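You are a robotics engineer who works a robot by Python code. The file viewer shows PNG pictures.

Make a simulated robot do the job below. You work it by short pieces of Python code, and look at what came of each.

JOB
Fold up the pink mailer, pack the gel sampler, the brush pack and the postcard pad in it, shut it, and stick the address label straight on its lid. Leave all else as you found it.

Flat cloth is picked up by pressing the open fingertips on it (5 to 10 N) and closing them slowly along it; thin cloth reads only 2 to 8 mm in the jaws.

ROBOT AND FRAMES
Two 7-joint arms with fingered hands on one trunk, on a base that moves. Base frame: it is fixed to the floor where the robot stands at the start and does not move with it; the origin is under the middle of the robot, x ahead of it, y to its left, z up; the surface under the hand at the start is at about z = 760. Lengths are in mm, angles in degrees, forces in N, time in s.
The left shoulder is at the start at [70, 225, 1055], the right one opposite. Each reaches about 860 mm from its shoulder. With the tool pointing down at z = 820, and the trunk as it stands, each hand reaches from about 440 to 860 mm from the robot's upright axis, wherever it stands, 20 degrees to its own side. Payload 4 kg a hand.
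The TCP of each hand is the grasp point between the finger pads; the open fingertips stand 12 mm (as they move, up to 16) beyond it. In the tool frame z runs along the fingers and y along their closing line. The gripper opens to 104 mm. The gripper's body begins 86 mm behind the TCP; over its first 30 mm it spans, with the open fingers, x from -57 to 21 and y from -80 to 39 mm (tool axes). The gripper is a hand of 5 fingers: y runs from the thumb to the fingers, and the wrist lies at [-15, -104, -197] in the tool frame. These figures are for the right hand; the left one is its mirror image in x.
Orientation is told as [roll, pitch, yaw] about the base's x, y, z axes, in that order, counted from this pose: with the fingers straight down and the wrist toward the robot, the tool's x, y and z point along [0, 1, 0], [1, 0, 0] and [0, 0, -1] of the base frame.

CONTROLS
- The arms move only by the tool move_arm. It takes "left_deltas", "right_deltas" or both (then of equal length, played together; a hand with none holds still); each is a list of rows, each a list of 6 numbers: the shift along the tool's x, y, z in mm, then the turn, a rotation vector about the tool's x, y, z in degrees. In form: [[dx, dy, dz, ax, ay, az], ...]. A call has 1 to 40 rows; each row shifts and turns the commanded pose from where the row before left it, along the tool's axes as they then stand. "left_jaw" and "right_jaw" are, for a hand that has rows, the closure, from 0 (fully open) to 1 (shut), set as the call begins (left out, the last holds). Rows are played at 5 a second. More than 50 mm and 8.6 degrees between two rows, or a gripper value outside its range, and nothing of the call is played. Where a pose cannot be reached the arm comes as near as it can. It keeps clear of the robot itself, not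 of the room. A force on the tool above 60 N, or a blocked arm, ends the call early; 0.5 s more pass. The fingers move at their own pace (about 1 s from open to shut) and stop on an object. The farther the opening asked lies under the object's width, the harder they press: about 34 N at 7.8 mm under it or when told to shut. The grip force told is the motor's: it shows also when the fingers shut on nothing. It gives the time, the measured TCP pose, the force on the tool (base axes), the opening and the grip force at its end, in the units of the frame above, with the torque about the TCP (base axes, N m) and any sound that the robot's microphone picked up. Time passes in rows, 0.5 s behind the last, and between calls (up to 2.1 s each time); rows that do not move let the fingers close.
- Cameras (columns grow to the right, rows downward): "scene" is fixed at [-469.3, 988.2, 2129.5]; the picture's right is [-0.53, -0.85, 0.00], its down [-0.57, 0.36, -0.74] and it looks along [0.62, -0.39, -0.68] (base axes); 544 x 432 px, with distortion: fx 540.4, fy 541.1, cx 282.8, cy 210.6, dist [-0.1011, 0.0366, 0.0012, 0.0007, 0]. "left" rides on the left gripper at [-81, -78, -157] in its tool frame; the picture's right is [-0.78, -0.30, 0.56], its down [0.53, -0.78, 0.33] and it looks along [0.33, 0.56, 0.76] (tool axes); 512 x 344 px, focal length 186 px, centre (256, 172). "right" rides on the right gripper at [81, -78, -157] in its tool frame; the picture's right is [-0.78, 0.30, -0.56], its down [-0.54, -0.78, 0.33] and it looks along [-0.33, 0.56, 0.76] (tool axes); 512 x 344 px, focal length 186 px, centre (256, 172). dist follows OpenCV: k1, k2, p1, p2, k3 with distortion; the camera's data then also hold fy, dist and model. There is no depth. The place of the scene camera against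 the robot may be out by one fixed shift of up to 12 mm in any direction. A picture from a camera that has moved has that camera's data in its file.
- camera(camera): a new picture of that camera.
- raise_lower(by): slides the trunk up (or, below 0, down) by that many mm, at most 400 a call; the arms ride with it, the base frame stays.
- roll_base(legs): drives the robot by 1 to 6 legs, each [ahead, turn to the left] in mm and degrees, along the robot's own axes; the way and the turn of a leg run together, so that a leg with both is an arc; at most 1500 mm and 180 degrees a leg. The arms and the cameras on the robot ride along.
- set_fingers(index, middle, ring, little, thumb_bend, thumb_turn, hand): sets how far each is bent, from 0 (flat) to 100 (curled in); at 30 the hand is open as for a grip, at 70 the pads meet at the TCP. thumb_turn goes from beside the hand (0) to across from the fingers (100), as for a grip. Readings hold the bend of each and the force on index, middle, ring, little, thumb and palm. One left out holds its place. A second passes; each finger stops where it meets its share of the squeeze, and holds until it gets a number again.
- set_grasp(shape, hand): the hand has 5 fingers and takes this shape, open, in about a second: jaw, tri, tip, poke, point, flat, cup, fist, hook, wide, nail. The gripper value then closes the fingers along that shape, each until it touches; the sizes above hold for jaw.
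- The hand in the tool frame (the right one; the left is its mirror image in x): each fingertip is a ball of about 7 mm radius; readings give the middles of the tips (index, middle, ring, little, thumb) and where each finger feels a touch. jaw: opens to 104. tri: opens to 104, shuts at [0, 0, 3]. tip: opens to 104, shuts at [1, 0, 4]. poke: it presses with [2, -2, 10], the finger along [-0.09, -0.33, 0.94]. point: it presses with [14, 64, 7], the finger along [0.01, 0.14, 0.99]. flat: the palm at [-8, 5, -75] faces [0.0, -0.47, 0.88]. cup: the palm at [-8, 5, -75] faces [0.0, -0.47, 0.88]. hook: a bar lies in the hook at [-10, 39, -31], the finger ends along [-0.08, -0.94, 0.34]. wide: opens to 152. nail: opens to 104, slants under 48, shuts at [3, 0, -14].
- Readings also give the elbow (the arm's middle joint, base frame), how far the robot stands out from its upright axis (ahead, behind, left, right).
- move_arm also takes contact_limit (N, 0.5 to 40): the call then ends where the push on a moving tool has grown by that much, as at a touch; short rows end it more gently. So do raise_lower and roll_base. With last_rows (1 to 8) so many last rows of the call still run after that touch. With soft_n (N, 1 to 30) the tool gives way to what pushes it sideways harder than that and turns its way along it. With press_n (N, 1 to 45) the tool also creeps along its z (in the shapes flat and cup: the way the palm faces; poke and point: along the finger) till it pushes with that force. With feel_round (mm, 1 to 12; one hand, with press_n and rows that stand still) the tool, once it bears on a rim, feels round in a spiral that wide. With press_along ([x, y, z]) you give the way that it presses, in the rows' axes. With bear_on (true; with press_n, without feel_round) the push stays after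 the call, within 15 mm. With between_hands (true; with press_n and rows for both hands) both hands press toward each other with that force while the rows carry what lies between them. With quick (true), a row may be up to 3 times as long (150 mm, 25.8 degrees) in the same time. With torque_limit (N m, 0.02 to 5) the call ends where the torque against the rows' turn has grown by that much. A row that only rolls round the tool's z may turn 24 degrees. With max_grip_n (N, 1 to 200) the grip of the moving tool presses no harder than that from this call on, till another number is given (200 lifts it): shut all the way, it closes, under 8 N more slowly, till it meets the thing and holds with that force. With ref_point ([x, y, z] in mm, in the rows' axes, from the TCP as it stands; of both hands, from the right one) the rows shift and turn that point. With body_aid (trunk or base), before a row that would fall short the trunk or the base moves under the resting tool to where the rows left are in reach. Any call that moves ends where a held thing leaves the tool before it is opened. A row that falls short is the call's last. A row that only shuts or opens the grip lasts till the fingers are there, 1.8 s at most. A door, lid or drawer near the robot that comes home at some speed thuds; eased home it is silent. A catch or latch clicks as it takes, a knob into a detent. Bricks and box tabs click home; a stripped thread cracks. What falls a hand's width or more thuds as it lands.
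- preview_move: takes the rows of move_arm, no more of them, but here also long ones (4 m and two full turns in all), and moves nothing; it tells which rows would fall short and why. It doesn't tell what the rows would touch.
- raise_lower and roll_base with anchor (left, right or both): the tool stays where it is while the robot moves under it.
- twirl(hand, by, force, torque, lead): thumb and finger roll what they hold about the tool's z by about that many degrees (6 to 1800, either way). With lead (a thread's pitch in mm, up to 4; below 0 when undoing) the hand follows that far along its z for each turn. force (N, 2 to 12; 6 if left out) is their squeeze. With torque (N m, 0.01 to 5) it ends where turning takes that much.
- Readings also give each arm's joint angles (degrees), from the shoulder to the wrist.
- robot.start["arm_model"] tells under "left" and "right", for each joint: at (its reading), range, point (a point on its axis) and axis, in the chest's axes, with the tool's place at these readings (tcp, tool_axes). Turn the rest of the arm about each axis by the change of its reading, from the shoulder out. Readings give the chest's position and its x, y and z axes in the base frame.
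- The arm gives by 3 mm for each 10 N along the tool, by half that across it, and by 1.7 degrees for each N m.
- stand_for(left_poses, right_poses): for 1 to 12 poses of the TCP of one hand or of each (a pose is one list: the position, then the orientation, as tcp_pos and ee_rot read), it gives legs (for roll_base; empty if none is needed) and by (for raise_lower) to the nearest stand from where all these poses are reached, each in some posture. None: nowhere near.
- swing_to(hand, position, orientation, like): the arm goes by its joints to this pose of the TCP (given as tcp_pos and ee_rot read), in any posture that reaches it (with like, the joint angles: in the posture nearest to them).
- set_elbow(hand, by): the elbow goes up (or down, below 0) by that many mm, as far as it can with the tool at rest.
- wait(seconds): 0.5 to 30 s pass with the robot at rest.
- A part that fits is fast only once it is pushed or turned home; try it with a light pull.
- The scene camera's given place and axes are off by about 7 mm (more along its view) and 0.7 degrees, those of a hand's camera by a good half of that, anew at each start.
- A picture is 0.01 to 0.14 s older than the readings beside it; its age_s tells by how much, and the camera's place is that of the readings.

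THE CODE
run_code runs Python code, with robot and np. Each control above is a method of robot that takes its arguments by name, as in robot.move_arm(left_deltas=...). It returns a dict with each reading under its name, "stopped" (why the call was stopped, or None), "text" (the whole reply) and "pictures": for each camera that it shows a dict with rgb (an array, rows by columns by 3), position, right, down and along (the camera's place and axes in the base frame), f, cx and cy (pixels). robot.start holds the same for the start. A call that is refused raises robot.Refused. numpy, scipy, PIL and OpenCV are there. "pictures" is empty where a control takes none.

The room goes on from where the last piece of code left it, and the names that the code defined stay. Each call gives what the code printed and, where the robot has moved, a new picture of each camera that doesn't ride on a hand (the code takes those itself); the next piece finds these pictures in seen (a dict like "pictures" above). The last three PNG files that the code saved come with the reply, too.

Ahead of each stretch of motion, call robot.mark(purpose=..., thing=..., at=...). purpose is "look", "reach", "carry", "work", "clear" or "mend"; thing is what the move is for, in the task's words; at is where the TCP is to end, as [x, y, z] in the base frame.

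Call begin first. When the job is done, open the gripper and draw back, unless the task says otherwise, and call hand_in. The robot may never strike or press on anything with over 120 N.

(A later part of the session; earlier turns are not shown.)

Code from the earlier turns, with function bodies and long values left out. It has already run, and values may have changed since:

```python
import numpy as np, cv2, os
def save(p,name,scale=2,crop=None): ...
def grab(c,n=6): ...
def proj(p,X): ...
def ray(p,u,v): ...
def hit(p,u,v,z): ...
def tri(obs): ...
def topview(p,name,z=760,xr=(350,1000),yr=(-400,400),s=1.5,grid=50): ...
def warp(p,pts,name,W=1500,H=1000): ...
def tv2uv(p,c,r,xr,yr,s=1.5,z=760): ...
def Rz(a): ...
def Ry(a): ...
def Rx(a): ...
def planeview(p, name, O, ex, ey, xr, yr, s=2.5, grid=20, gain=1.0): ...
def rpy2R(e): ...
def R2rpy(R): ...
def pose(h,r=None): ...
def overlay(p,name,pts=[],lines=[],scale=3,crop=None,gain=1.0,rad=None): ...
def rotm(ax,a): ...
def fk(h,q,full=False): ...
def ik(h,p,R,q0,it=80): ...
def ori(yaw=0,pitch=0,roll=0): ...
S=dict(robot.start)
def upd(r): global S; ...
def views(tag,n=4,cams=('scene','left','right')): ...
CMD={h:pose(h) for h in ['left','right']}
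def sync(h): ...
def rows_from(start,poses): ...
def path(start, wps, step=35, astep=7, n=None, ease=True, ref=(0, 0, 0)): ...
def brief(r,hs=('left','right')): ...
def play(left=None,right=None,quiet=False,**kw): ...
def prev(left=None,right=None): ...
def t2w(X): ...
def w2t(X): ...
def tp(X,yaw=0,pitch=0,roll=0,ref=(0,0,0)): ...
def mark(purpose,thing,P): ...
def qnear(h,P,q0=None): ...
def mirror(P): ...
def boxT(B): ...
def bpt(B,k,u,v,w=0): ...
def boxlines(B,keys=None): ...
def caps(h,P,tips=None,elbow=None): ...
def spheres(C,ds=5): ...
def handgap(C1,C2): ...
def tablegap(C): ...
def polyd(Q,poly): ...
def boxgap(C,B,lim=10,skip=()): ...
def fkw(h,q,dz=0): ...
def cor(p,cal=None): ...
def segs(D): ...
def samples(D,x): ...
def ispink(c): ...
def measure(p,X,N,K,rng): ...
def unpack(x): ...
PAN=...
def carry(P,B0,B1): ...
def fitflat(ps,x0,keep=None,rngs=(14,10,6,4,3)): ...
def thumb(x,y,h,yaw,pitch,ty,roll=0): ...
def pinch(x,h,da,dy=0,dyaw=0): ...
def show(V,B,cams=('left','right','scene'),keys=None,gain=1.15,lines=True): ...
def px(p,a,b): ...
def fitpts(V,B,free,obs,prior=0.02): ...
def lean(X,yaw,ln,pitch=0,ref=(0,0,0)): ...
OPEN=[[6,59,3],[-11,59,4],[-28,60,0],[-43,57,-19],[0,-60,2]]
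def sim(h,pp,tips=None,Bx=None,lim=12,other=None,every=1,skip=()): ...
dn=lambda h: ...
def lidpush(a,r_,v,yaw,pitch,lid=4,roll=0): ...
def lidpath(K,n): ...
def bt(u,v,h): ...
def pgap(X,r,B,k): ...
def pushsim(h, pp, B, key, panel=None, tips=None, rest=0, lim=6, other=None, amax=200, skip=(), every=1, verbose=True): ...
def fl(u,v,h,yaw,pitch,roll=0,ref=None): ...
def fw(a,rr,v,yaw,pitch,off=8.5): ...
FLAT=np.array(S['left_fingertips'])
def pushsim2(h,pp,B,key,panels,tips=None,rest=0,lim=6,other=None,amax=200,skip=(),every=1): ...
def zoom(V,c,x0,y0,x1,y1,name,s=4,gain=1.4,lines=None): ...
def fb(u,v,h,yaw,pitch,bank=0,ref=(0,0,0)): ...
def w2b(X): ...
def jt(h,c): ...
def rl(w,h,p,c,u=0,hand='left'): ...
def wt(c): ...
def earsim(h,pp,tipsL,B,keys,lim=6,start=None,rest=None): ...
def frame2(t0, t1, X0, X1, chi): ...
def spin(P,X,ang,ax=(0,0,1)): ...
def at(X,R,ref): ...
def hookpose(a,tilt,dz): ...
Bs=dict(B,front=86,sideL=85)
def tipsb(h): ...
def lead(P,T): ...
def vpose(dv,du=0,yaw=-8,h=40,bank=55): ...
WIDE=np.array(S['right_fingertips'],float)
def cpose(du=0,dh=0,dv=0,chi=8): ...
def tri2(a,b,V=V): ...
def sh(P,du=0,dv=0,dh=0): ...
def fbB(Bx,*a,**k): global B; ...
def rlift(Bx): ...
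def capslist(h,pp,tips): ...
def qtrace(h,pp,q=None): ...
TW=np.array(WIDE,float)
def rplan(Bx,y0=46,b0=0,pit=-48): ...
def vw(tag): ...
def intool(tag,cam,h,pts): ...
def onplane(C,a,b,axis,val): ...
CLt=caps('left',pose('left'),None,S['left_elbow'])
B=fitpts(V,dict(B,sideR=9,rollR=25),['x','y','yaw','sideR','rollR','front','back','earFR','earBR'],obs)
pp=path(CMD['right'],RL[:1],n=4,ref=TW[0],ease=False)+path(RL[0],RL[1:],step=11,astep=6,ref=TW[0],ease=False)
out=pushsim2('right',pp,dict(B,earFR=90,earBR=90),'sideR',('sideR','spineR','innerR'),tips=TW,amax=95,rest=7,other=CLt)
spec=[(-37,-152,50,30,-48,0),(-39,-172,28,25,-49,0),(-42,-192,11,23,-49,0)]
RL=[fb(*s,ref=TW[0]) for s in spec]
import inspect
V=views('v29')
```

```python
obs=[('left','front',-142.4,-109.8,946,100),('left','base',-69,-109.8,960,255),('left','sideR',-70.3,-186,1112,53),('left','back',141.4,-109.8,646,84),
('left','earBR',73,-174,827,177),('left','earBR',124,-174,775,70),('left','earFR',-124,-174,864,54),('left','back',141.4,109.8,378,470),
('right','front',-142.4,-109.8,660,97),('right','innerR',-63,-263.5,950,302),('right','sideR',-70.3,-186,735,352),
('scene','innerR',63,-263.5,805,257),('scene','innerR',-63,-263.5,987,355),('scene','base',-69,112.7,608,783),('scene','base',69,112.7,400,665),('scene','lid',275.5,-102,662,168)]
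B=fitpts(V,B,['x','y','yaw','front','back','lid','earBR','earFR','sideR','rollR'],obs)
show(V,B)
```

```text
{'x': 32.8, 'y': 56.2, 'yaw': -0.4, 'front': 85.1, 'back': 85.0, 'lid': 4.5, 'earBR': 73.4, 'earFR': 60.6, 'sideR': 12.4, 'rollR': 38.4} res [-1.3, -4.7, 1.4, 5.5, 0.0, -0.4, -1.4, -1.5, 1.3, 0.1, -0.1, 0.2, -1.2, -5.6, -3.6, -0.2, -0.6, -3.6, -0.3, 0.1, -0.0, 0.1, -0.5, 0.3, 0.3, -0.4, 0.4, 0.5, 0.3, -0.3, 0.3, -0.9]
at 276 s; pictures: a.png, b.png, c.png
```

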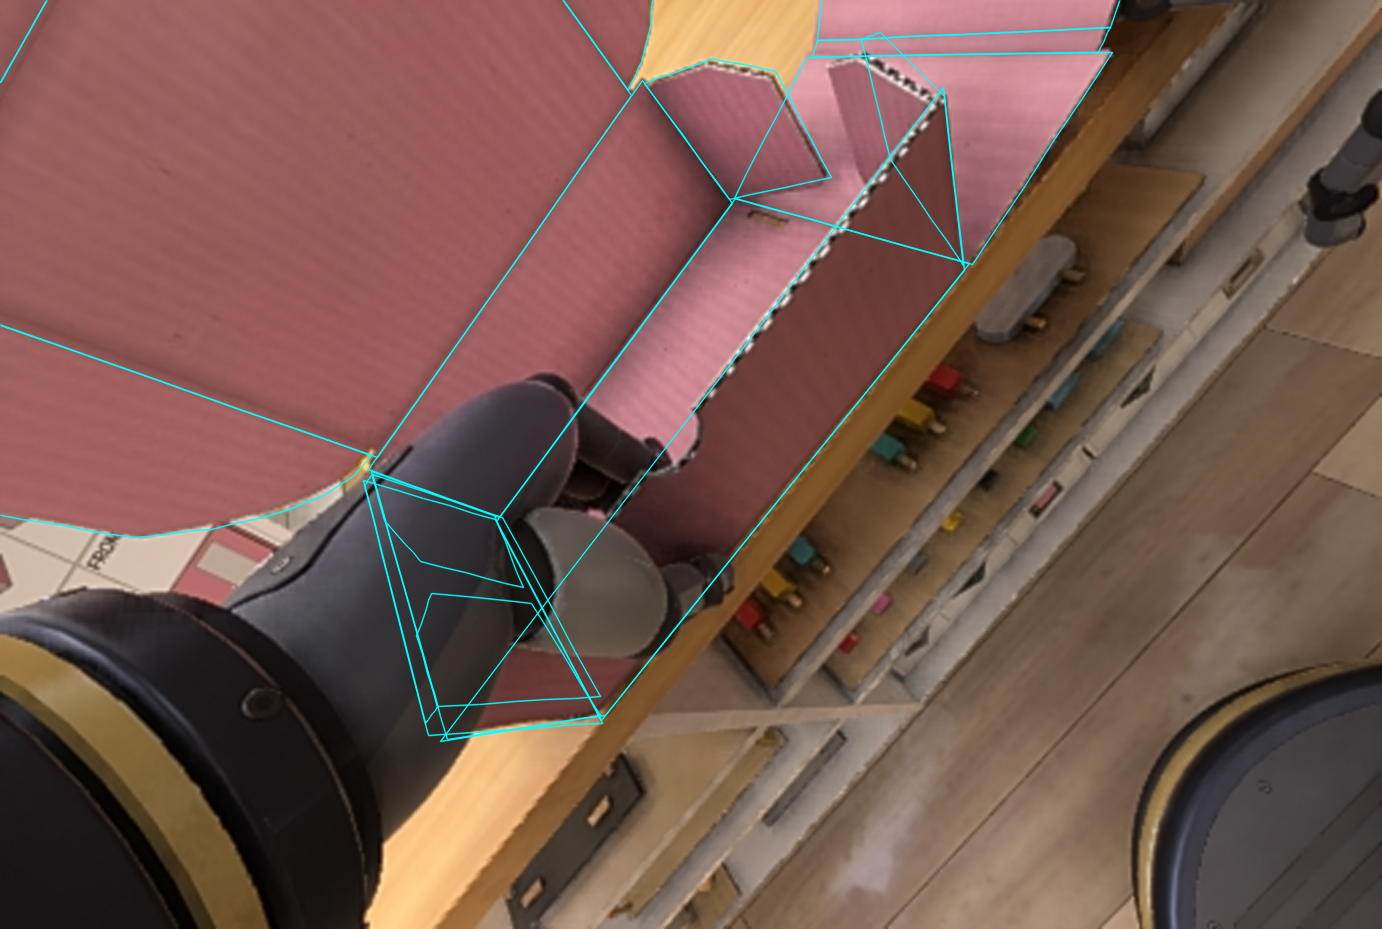

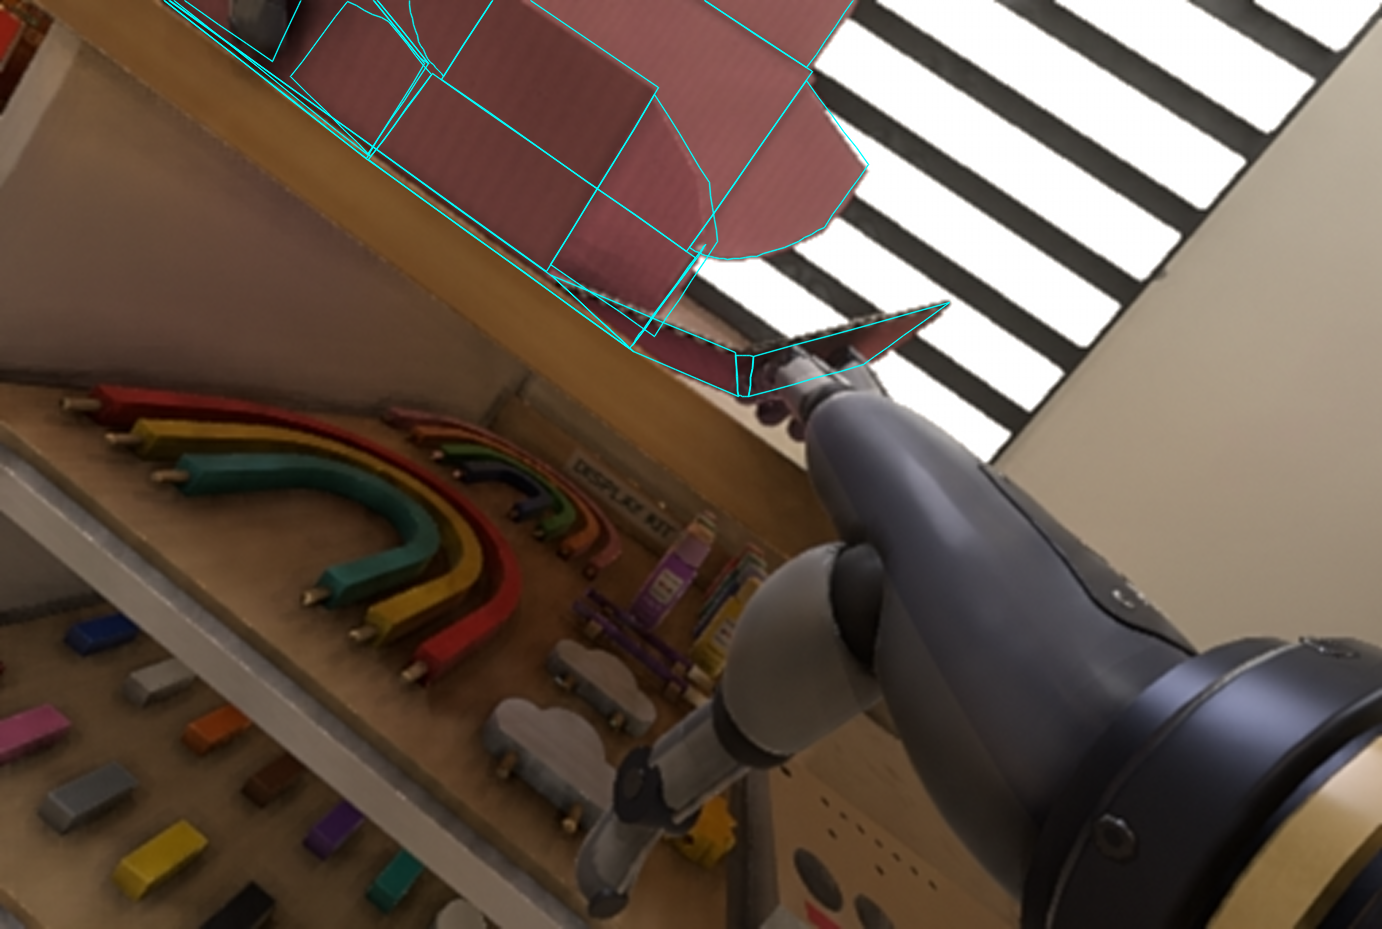

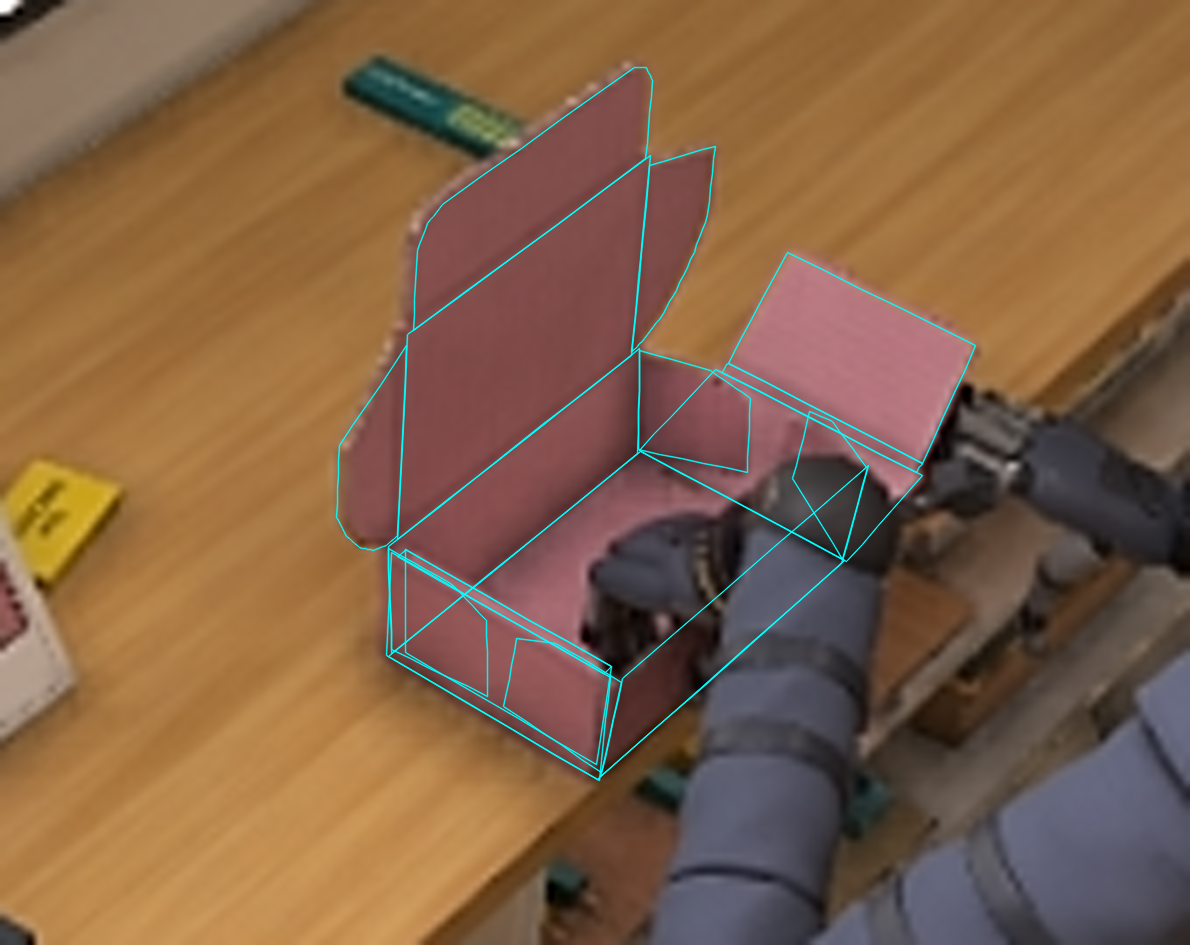

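```python
B['front']=83.5;B['earFR']=68;B['earBR']=72;B['x']=33.5
print('OPEN',OPEN);print('WIDE',WIDE);print('TW',TW);print('FLAT',FLAT)
print({k:v for k,v in S.items() if k!='pictures' and k!='text'})
```

```text
OPEN [[6, 59, 3], [-11, 59, 4], [-28, 60, 0], [-43, 57, -19], [0, -60, 2]]
WIDE [[  6.5  82.7 -14.3]
 [-10.9  83.3 -12.8]
 [-28.3  83.  -16.9]
 [-45.7  77.  -37.9]
 [ -0.1 -82.4 -14.2]]
TW [[  6.5  82.7 -14.3]
 [-10.9  83.3 -12.8]
 [-28.3  83.  -16.9]
 [-45.7  77.  -37.9]
 [ -0.1 -82.4 -14.2]]
FLAT [[-11.4  95.1 -23.1]
 [  9.3 103.7 -17.3]
 [ 33.1  97.5 -23.4]
 [ 54.7  73.3 -32. ]
 [-50.1  31.9 -40. ]]
{'stopped': None, 'time': 275.6, 'left_tcp_pos': [593.2, 10.8, 774.8], 'left_ee_rot': [-0.1, -0.8, -5.4], 'left_contact_force': [0.7, 0.8, 11.3], 'left_wrist_torque': [0.02, -0.07, 0.08], 'left_width': 0.5, 'left_grasp_force': 15.5, 'left_shape': 'jaw', 'left_bend': [69.0, 71.0, 72.0, 71.0, 72.0, 100.0], 'left_finger forces': [15.7, 3.7, 0.0, 0.0, 15.3, 0.1], 'left_fingertips': [[-6.1, 9.6, 3.5], [11.5, 2.9, 2.0], [27.7, 1.1, -0.8], [42.9, 2.1, -12.1], [-3.0, -4.9, 2.3]], 'left_touch': [[-7.6, 6.0, 6.0], [9.2, -0.7, 3.1], None, None, [-0.7, -1.0, 2.3]], 'left_joint angles': [33.0, 36.7, -56.5, 120.1, 23.9, -74.9, 41.9], 'left_elbow': [270.5, 249.2, 908.8], 'right_tcp_pos': [663.2, -227.5, 701.8], 'right_ee_rot': [-0.1, -49.1, 40.6], 'right_contact_force': [0.9, -0.6, -0.6], 'right_wrist_torque': [0.0, 0.0, -0.01], 'right_width': 151.8, 'right_grasp_force': 0.0, 'right_shape': 'wide', 'right_bend': [11.0, 16.0, 13.0, 0.0, 0.0, 100.0], 'right_finger forces': [0.4, 0.0, 0.0, 0.0, 0.0, 0.0], 'right_fingertips': [[5.1, 85.9, -18.4], [-11.4, 82.6, -14.0], [-26.8, 83.3, -17.8], [-46.0, 78.5, -38.3], [-0.3, -82.9, -14.4]], 'right_touch': [[10.0, 91.8, -20.6], None, None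, None, None], 'right_joint angles': [-20.5, 23.8, -14.7, 102.9, -6.2, 10.1, 22.2], 'right_elbow': [265.9, -552.5, 844.4], "right joints allow a turn about the tool's z of": [40.0, -260.0], 'trunk travel left (down, up)': [-629.0, 311.0], 'robot x, y, heading': [178.8, -207.7, 17.7], 'stands out': [519.0, 270.0, 485.0, 425.0], 'chest position': [175.1, -209.5, 1134.9], 'chest axes': [[0.9528, 0.3035, 0.0009], [-0.3035, 0.9528, 0.0002], [-0.0008, -0.0005, 1.0]]}
at 276 s; pictures: none, as the robot has not moved
```

```python
LO=jt('left',0)
yw,pt=-88,-27
Rl=fb(0,0,0,yw,pt)[1]
# thumb position so that index/ring are centred on u=-1.5 at mid closure
def lpose(ut,vt,ht): return at((ut,vt,ht),Rl,LO[4])
for ut in (-15,):
    P=lpose(ut,-42,8.5)
    for c in (0,.25,.5,.75,1):
        t=jt('left',c);t[:4,2]+=4*4*c*(1-c);print(c,[np.round(w2b(P[0]+P[1]@x)).astype(int).tolist() for x in t[:4]])
PL=lpose(-15,-42,8.5)
P0=pose('left')
up=sh(P0,0,0,4)
w1=sh(P0,2,-3,70)
w2=fb(-40,-10,112,-48,-10)
w3=sh(PL,0,6,48)
w4=sh(PL,0,0,8)
pp=path(up,[w1,w2,w3,w4],step=30,astep=7)
sim('left',pp,LO,B,lim=10,other=caps('right',pose('right'),None,S['right_elbow']))
print(tipsb('left'))
```

```text
0 [[-17, -149, 62], [0, -148, 61], [17, -147, 65], [31, -135, 80]]
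0.25 [[-18, -139, 53], [-1, -138, 52], [16, -137, 56], [31, -127, 71]]
0.5 [[-18, -128, 46], [-1, -127, 45], [15, -126, 49], [30, -118, 63]]
0.75 [[-18, -116, 41], [-1, -115, 40], [15, -114, 44], [30, -108, 57]]
1 [[-19, -103, 37], [-2, -102, 37], [14, -101, 41], [29, -97, 53]]
0 [-34  91  32] [ 35  37 -57 122  26 -77  43] e0 tab 21.6 f1  hands 185.3 f0 f0
1 [-34  90  57] [ 39  37 -56 124  29 -81  44] e0 tab 47.1 f1  hands 187.7 f0 f0
2 [-33  89  81] [ 42  37 -56 125  32 -83  45] e0 tab 70.3 f1  hands 191.7 f0 f0
3 [-30  85  92] [ 45  39 -57 125  35 -80  42] e0 tab 82.9 f1  hands 189.1 f0 f0
4 [-25  77 101] [ 47  40 -58 124  39 -74  37] e0 tab 93.8 f1  hands 181.6 f0 f0
5 [-18  66 107] [ 48  40 -58 123  43 -69  32] e0 tab 95.1 thumb  hands 172.5 f0 f0
6 [-11  54 111] [ 50  40 -59 120  46 -64  25] e0 tab 94.4 thumb  hands 162.8 f0 f0
7 [ -5  43 112] [ 51  40 -60 118  51 -59  18] e0 tab 91.8 thumb  hands 153.4 f0 f0
8 [  0  32 111] [ 51  39 -61 114  57 -54  10] e0 tab 88.4 thumb  hands 143.6 f0 f0
9 [  5  19 109] [ 52  38 -61 110  65 -49   0] e0 tab 84.1 thumb  hands 133.3 f0 f0
10 [ 10   5 106] [ 52  36 -62 106  73 -46 -11] e0 tab 78.7 thumb  hands 123.2 f0 f0
11 [ 14  -7 102] [ 52  34 -62 101  82 -45 -24] e0 tab 72.2 thumb  hands 113.5 f0 f0
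12 [ 17 -19  97] [ 51  31 -60  96  91 -47 -37] e0 tab 64.6 thumb  hands 104.5 f0 f0
13 [ 19 -28  91] [ 50  28 -58  90  98 -50 -49] e0 tab 55.9 thumb  hands 96 f0 f0
14 [ 20 -34  81] [ 48  26 -56  86 101 -54 -57] e0 tab 44.8 thumb  hands 85.9 f0 f0
15 [ 20 -37  58] [ 46  24 -55  83 100 -54 -60] e0 tab 22.1 thumb  hands 65.4 f0 f0
16 [ 20 -38  46] [ 44  23 -54  82  99 -54 -62] e0 tab 9.3 thumb base/thumb:8.3 earFR/f0:6.7 hands 54.7 f0 f0
[[-61.5, 25.0, 11.1], [-61.1, 43.9, 12.5], [-56.7, 59.6, 15.3], [-50.2, 73.3, 26.6], [-73.8, 33.4, 12.1]]
at 276 s; pictures: none, as the robot has not moved
```

```python
mark('clear','pink mailer',up)
play(left=path(CMD['left'],[up],n=2,ease=False),left_jaw=0.82,quiet=True)
mark('reach','pink mailer ears',w4)
pp=path(CMD['left'],[w1,w2,w3,sh(PL,0,0,16)],step=30,astep=7)
r=play(left=pp,left_jaw=0.0)
V=views('v30');show(V,B);print(tipsb('left'))
```

```text
t 280.7 stopped None
  left tcp [683.2 -96.2 817.4] T [ 19.9 -37.8  57.1] err [0.3 0.4 3.6] 0.2 F [ 0.1 -0.1 -0.6] w 94.8 ff [0.0, 0.0, 0.0, 0.0, 0.1, 0.0] q [44, 23, -52, 84, 98, -56, -59]
  right tcp [ 662.3 -226.9  700. ] T [ -38.7 -156.5  -60.3] err [0.6 1.4 0.5] 0.2 F [ 0.1 -0.3 -0.5] w 151.8 ff [0.4, 0.0, 0.0, 0.0, 0.0, 0.0] q [-20, 24, -15, 103, -6, 10, 22]
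   right_touch [[11.7, 83.4, -31.9], None, None, None, None]
   left joints allow a turn about the tool's z of [130.0, -150.0]
[[-17.5, -147.2, 80.4], [0.3, -147.9, 80.7], [15.3, -146.6, 84.9], [31.3, -134.8, 99.9], [-14.5, -41.7, 29.2]]
at 286 s; pictures: scene, a.png, b.png, c.png
```

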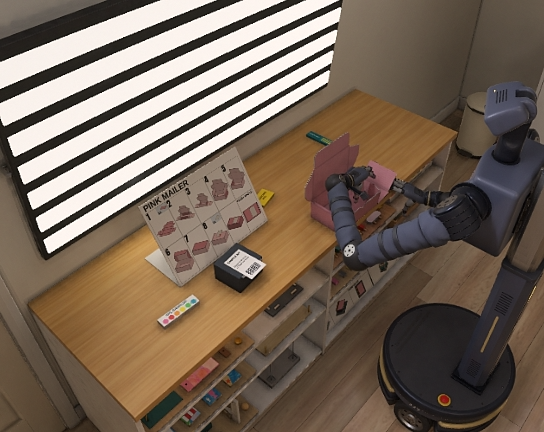

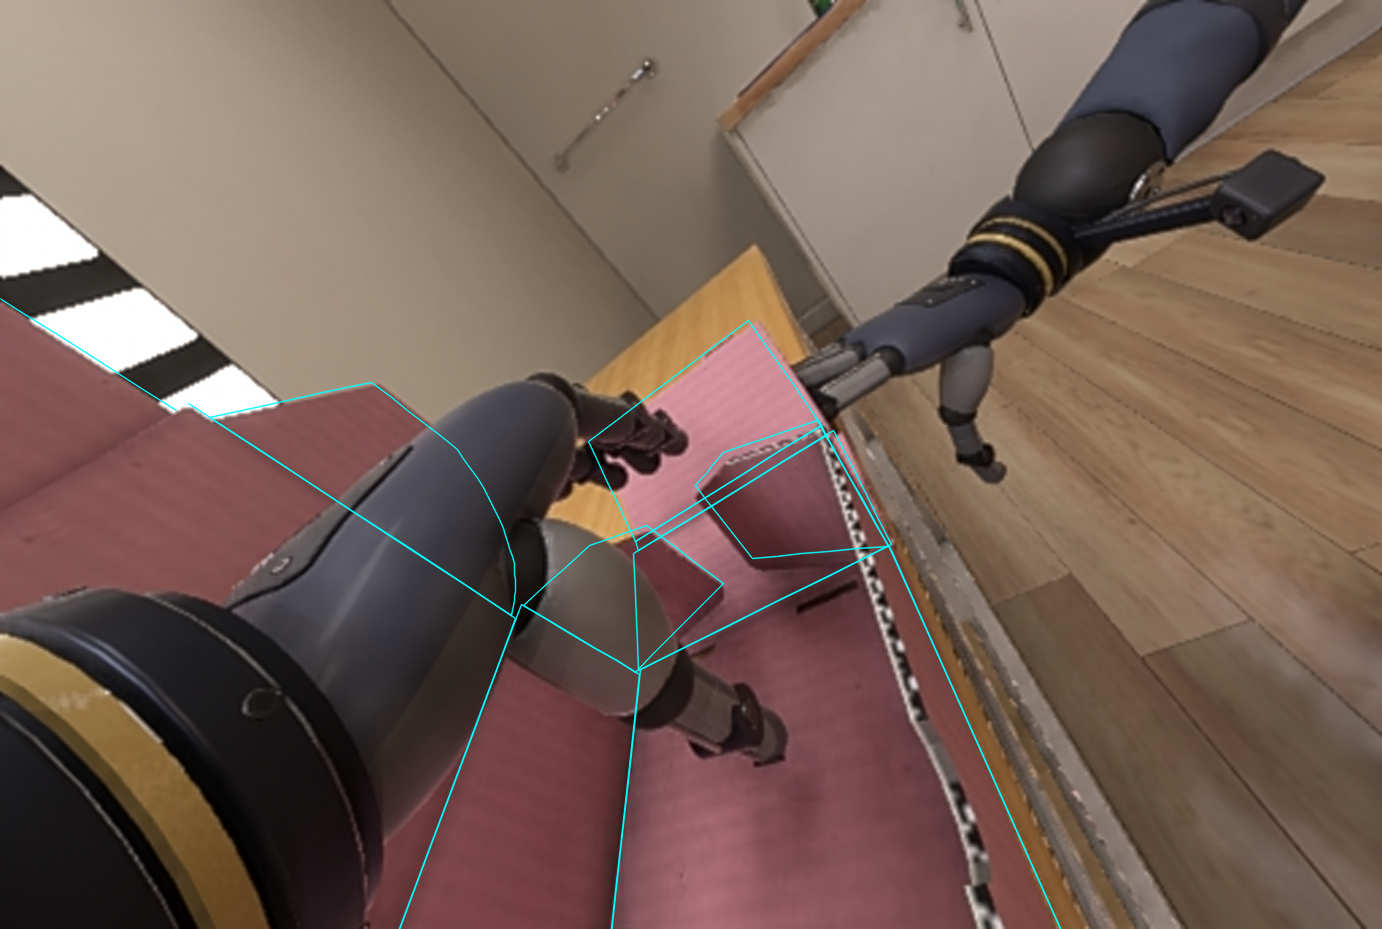

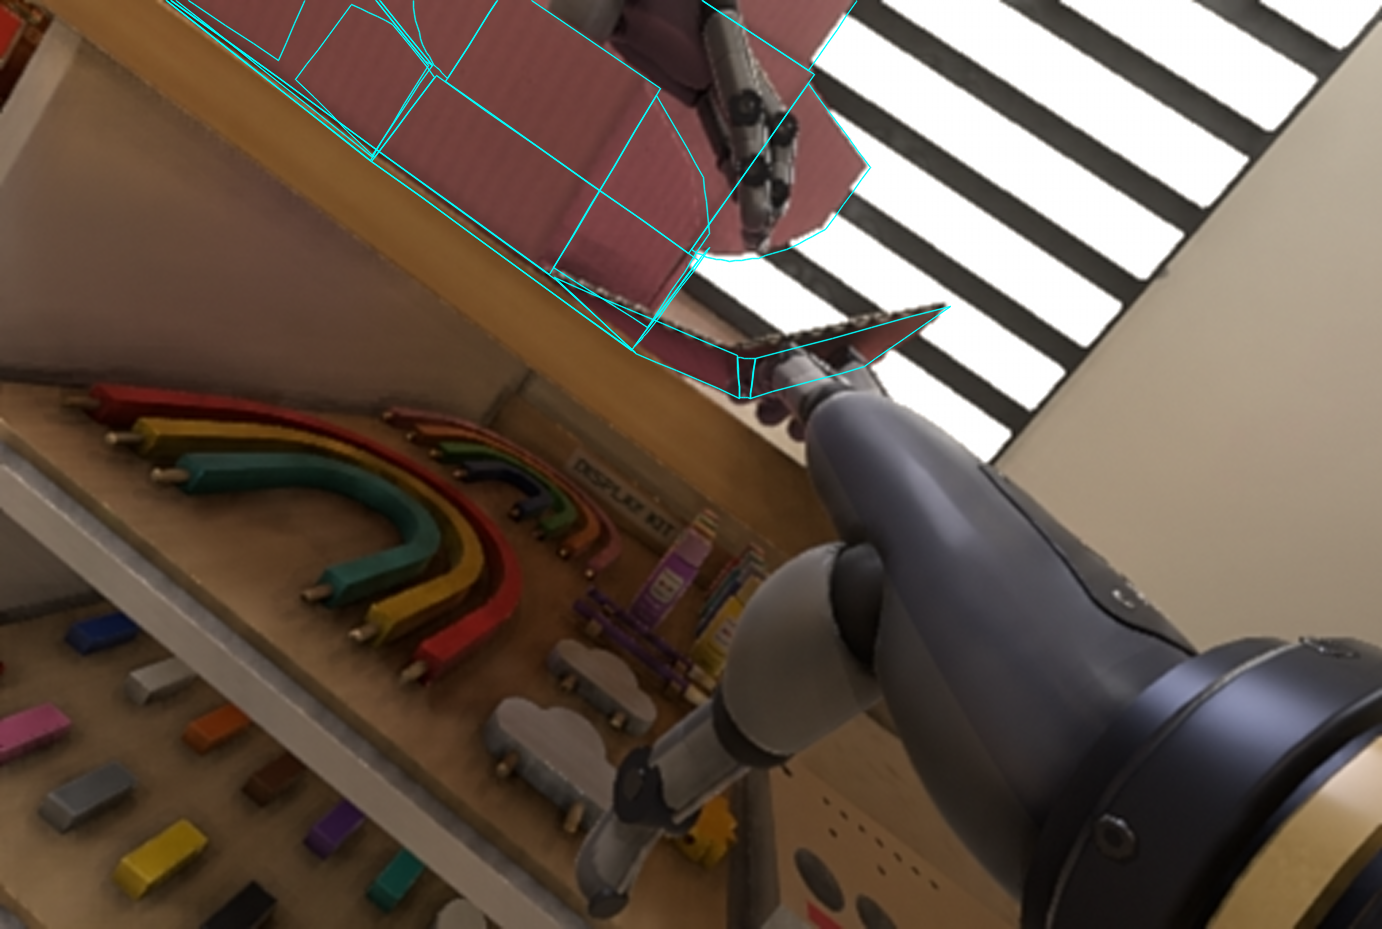

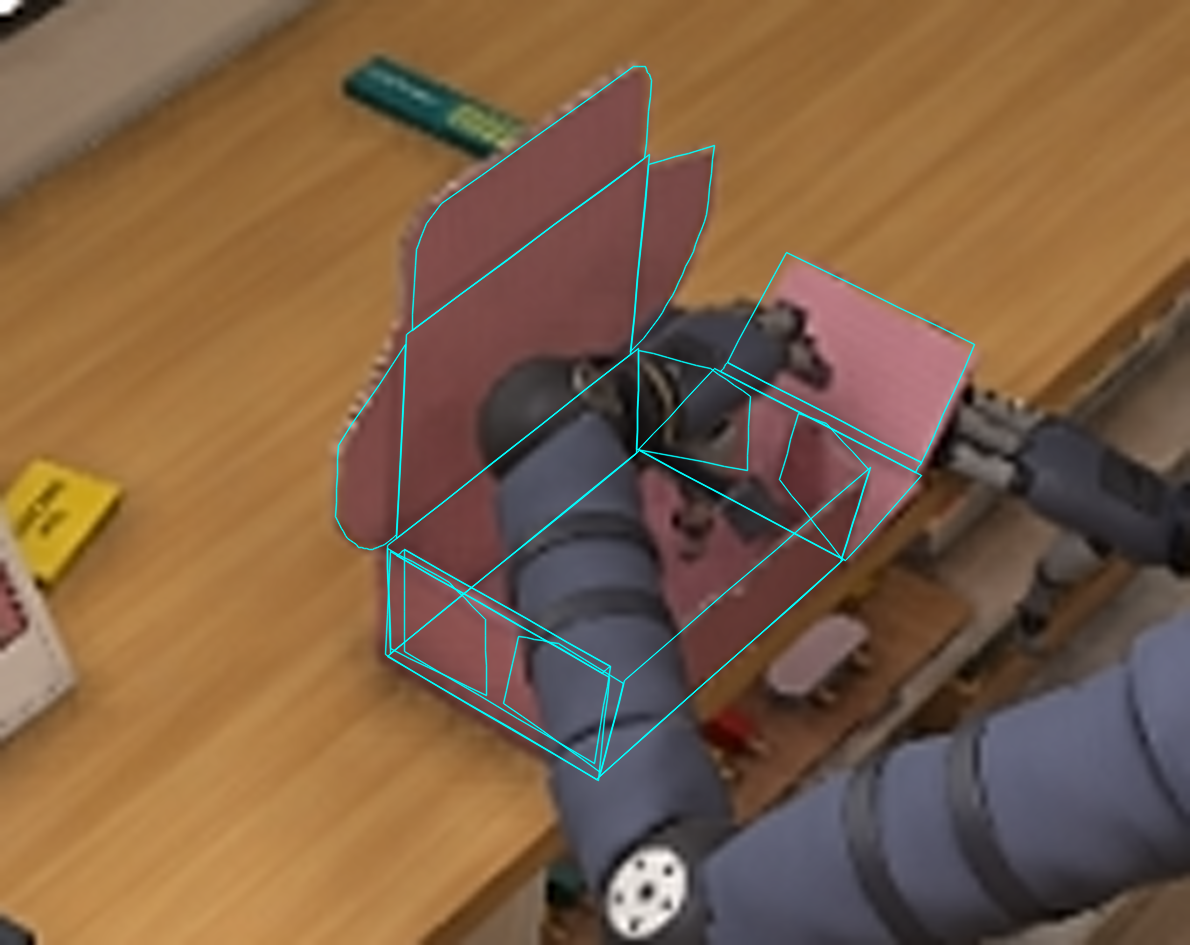

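```python
obs=[('left','earFR',-124,-174,699,497),('left','earFR',-137,-151,724,463),('left','earFR',-73,-174,757,567),('left','front',-142.4,-109.8,820,432),('left','earBR',73,-174,724,592),
('left','innerR',-63,-263.5,757,322),('left','lid',275.5,-102,186,410),('left','wingR',248,-165,372,383),
('right','front',-142.4,-109.8,657,95),('right','innerR',-63,-263.5,946,303),('right','sideR',-70.3,-186,731,346),
('scene','innerR',63,-263.5,792,254),('scene','innerR',-63,-263.5,972,344),('scene','base',69,112.7,377,655),('scene','back',141.4,109.8,378,550)]
B2=fitpts(V,B,['x','y','yaw','front','back','lid','earBR','earFR','sideR','rollR'],obs)
for k,u in (('earFR',-124),('earBR',124),('earFR',-73),('earBR',73)):
    T=boxT(B2);print(k,np.round(w2b(T[k][1]+T[k][0]@np.array([u,-174,0.])),1))
print(tipsb('left'))
show(V,B2,cams=('left',))
```

```text
{'x': 33.8, 'y': 58.6, 'yaw': -1.3, 'front': 86.8, 'back': 82.2, 'lid': 8.0, 'earBR': 78.7, 'earFR': 68.8, 'sideR': 12.6, 'rollR': 36.3} res [-1.2, -0.2, -1.2, 0.2, 0.4, -0.4, -4.3, -3.1, 0.0, -0.0, -0.9, -1.2, -0.3, -1.0, -0.6, 0.3, -1.1, -2.8, 0.6, 0.1, -0.7, 0.4, -0.1, 0.2, 0.8, 0.9, 0.8, 0.0, -0.1, -1.1]
earFR [ -14.1 -130.5   59.3]
earBR [  12.5 -120.1   64.1]
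earFR [ -11.2 -130.5    8.3]
earBR [   5.6 -120.    13.5]
[[-17.5, -147.2, 80.4], [0.3, -147.9, 80.7], [15.3, -146.6, 84.9], [31.3, -134.8, 99.9], [-14.5, -41.7, 29.2]]
at 286 s; pictures: a.png
```

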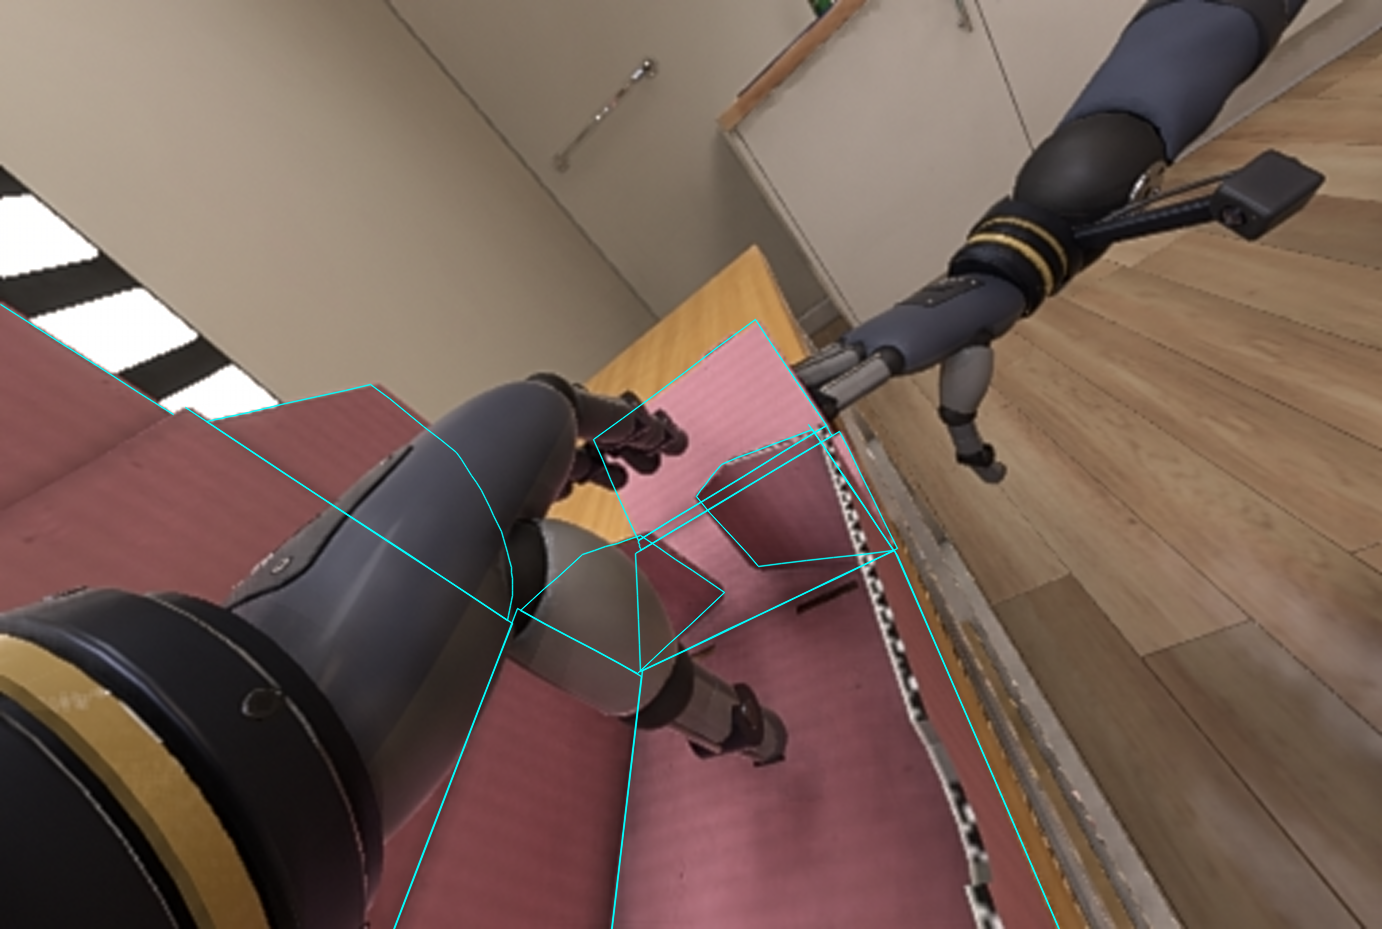

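```python
PL2=sh(PL,-0.5,4,-6)
B=B2
mark('reach','pink mailer floor',PL2)
r=play(left=path(CMD['left'],[PL2],n=5)+[PL2])
print(tipsb('left'))
Fz=S['left_contact_force'][2]
if Fz>3 and max(S['left_finger forces'][:4])<2:
    mark('work','pink mailer ears',pose('left'))
    r=upd(robot.set_fingers(index=68,middle=68,ring=68,little=72,hand='left'));brief(r);print(S['left_bend'],tipsb('left'))
V=views('v31');show(V,B)
```

```text
t 288.0 stopped None
  left tcp [682.3 -92.7 800.5] T [ 20.1 -34.2  40.2] err [0.9 0.  8.7] 0.4 F [-0.2 -0.   7.9] w 94.5 ff [0.0, 0.1, 0.1, 0.0, 8.3, 0.0] q [42, 22, -52, 82, 98, -55, -62]
  right tcp [ 662.7 -227.6  701.7] T [ -38.5 -157.2  -58.6] err [0.7 0.6 2.2] 0.2 F [ 1.4  0.3 -0.9] w 151.8 ff [0.3, 0.0, 0.0, 0.0, 0.0, 0.0] q [-20, 24, -15, 103, -6, 10, 22]
   left_touch [None, None, None, None, [-4.4, -66.5, 6.6]]
   left joints allow a turn about the tool's z of [130.0, -140.0]
[[-15.3, -146.4, 63.2], [2.5, -146.8, 63.4], [17.5, -145.3, 67.7], [33.2, -133.3, 82.8], [-13.7, -41.5, 11.5]]
t 289.5 stopped None
  left tcp [682.3 -92.8 800.4] T [ 20.1 -34.3  40.1] err [ 0.9 -0.1  8.6] 0.5 F [-1.1 -0.4  8. ] w 72.8 ff [0.4, 0.0, 0.1, 1.1, 6.5, 0.0] q [42, 22, -52, 82, 98, -55, -62]
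  right tcp [ 662.7 -227.6  701.9] T [ -38.5 -157.2  -58.4] err [0.7 0.6 2.4] 0.1 F [-0.7 -0.2 -0.2] w 151.6 ff [0.1, 0.0, 0.0, 0.0, 0.0, 0.1] q [-20, 24, -15, 103, -6, 10, 22]
   left_mean force [-0.41, -0.61, 7.94]
   left_touch [[-10.3, 27.1, -17.8], None, None, [51.0, 25.9, -25.1], [-3.9, -65.3, 6.7]]
   right_mean force [0.22, -0.36, -0.11]
[52.0, 47.0, 53.0, 51.0, 37.0, 98.0] [[-18.6, -121.5, 47.0], [2.1, -126.4, 49.2], [19.5, -118.8, 51.1], [38.2, -113.7, 63.4], [-13.6, -40.9, 12.8]]
at 291 s; pictures: scene, a.png, b.png, c.png
```

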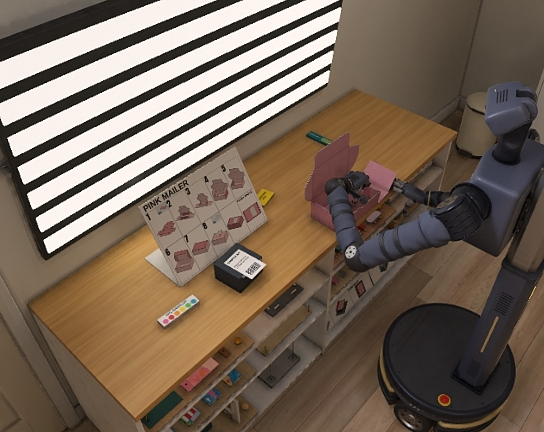

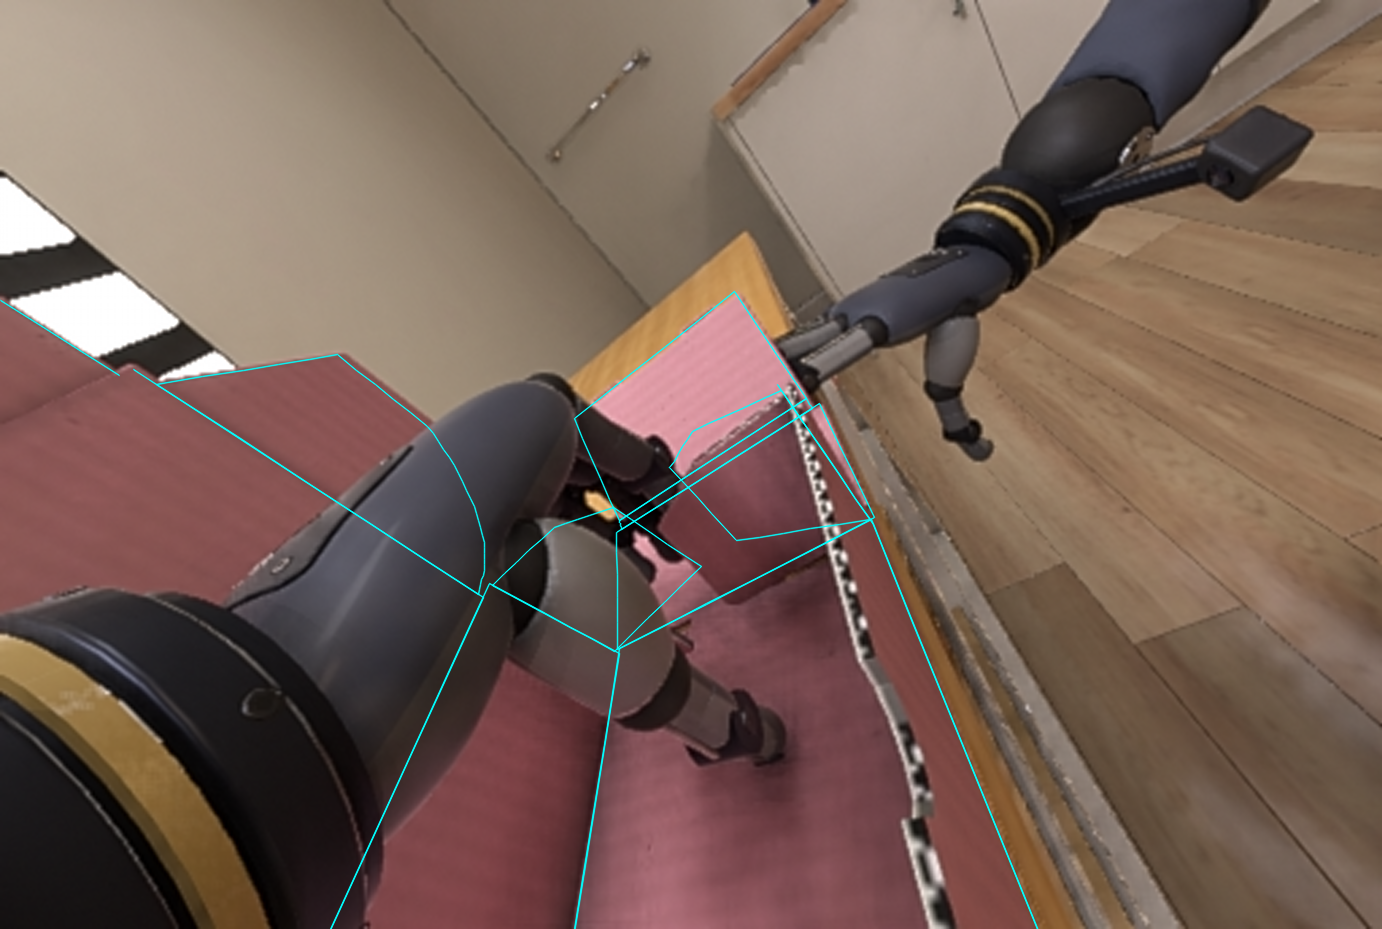

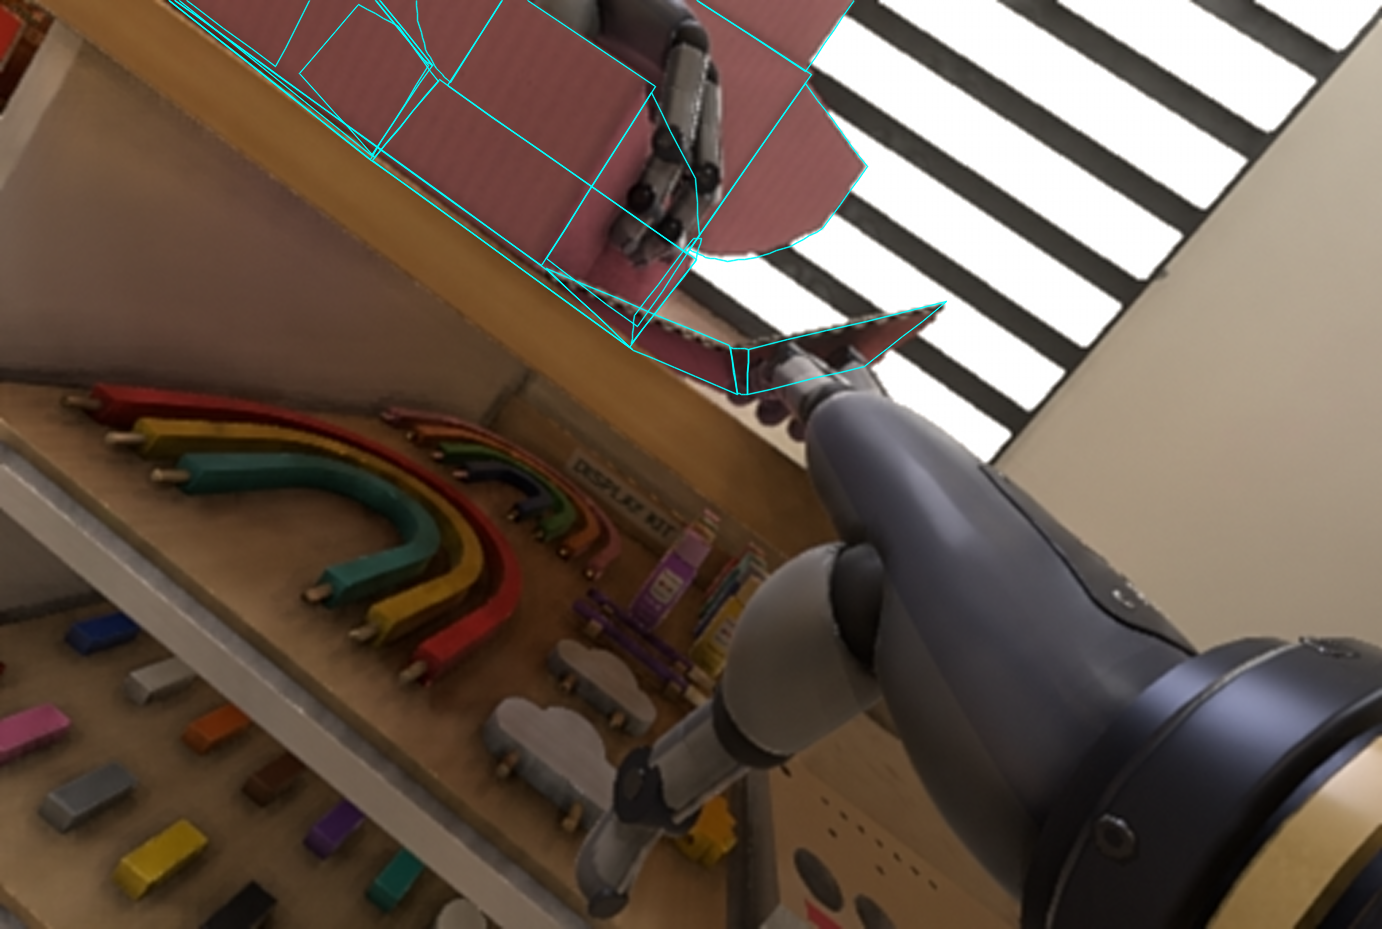

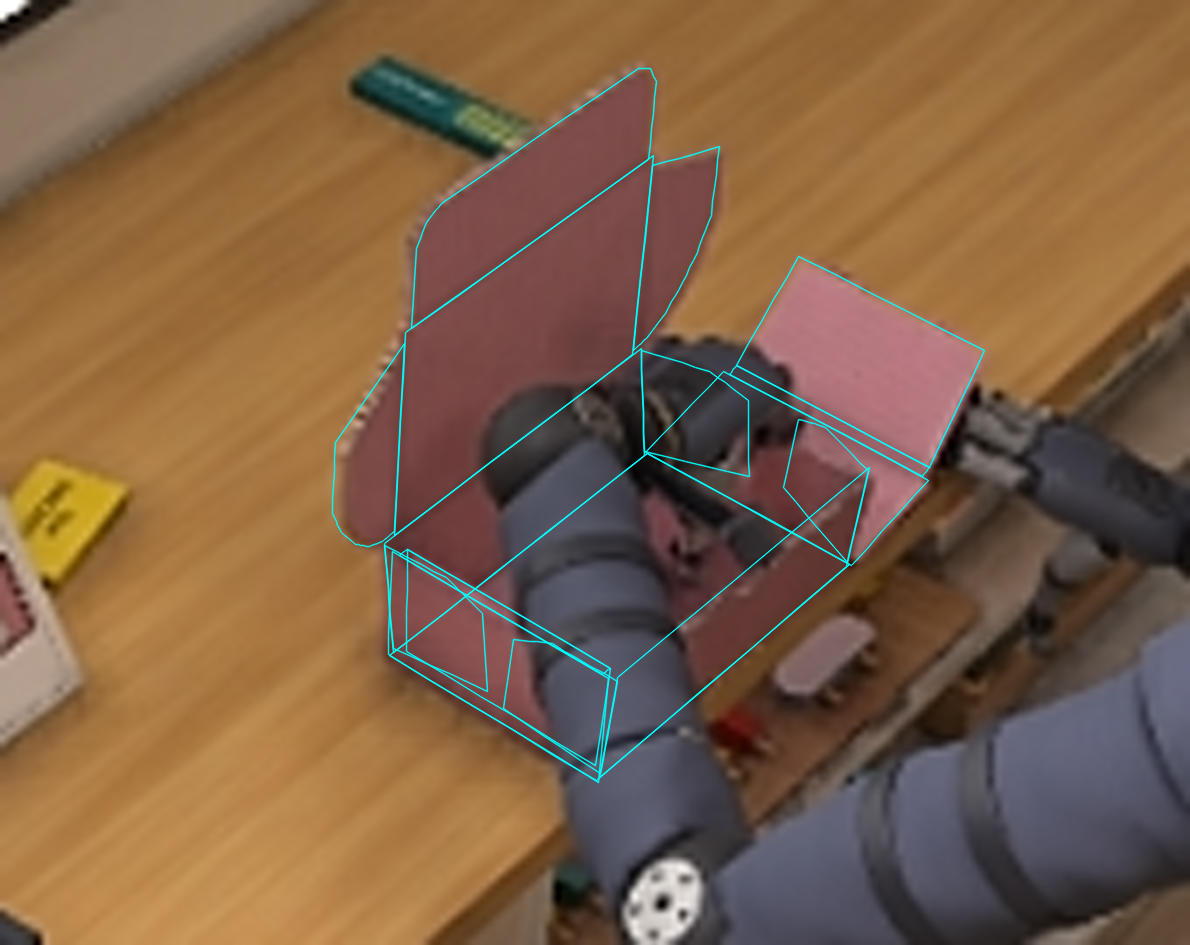

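```python
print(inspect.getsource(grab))
r=upd(robot.camera(camera='left'));print(S['left_bend'],tipsb('left'),S['left_finger forces'],tipsb('right'))
B.update(earFR=100,earBR=100)
Lc=caps('left',pose('left'),None,S['left_elbow'])
print([(n,np.round(w2b(a)).astype(int).tolist(),np.round(w2b(b)).astype(int).tolist()) for n,a,b,r in Lc])
way=[((-38,-180,17),24),((-38,-171,28),25),((-38,-163,40),26),((-37,-151,52),28),((-35,-136,60),31),((-34,-124,63),34)]
wr=[fb(*X,y,-49,ref=TW[0]) for X,y in way]
ppr=path(CMD['right'],wr,step=9,astep=4,ref=TW[0])
Bs=pushsim2('right',ppr,B,'sideR',['sideR','spineR','innerR'],TW,rest=5,other=Lc,amax=100)
for b in Bs[::2]: print(round(b['sideR']),boxgap(Lc,b,6,skip=('base','earFR','earBR')))
```

```text
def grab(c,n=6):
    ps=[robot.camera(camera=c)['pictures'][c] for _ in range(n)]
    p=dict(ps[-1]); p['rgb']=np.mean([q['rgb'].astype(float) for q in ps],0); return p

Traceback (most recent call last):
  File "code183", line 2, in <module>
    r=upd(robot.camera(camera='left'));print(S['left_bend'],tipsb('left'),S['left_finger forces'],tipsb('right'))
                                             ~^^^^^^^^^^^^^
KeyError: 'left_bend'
at 291 s; pictures: none, as the robot has not moved
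```

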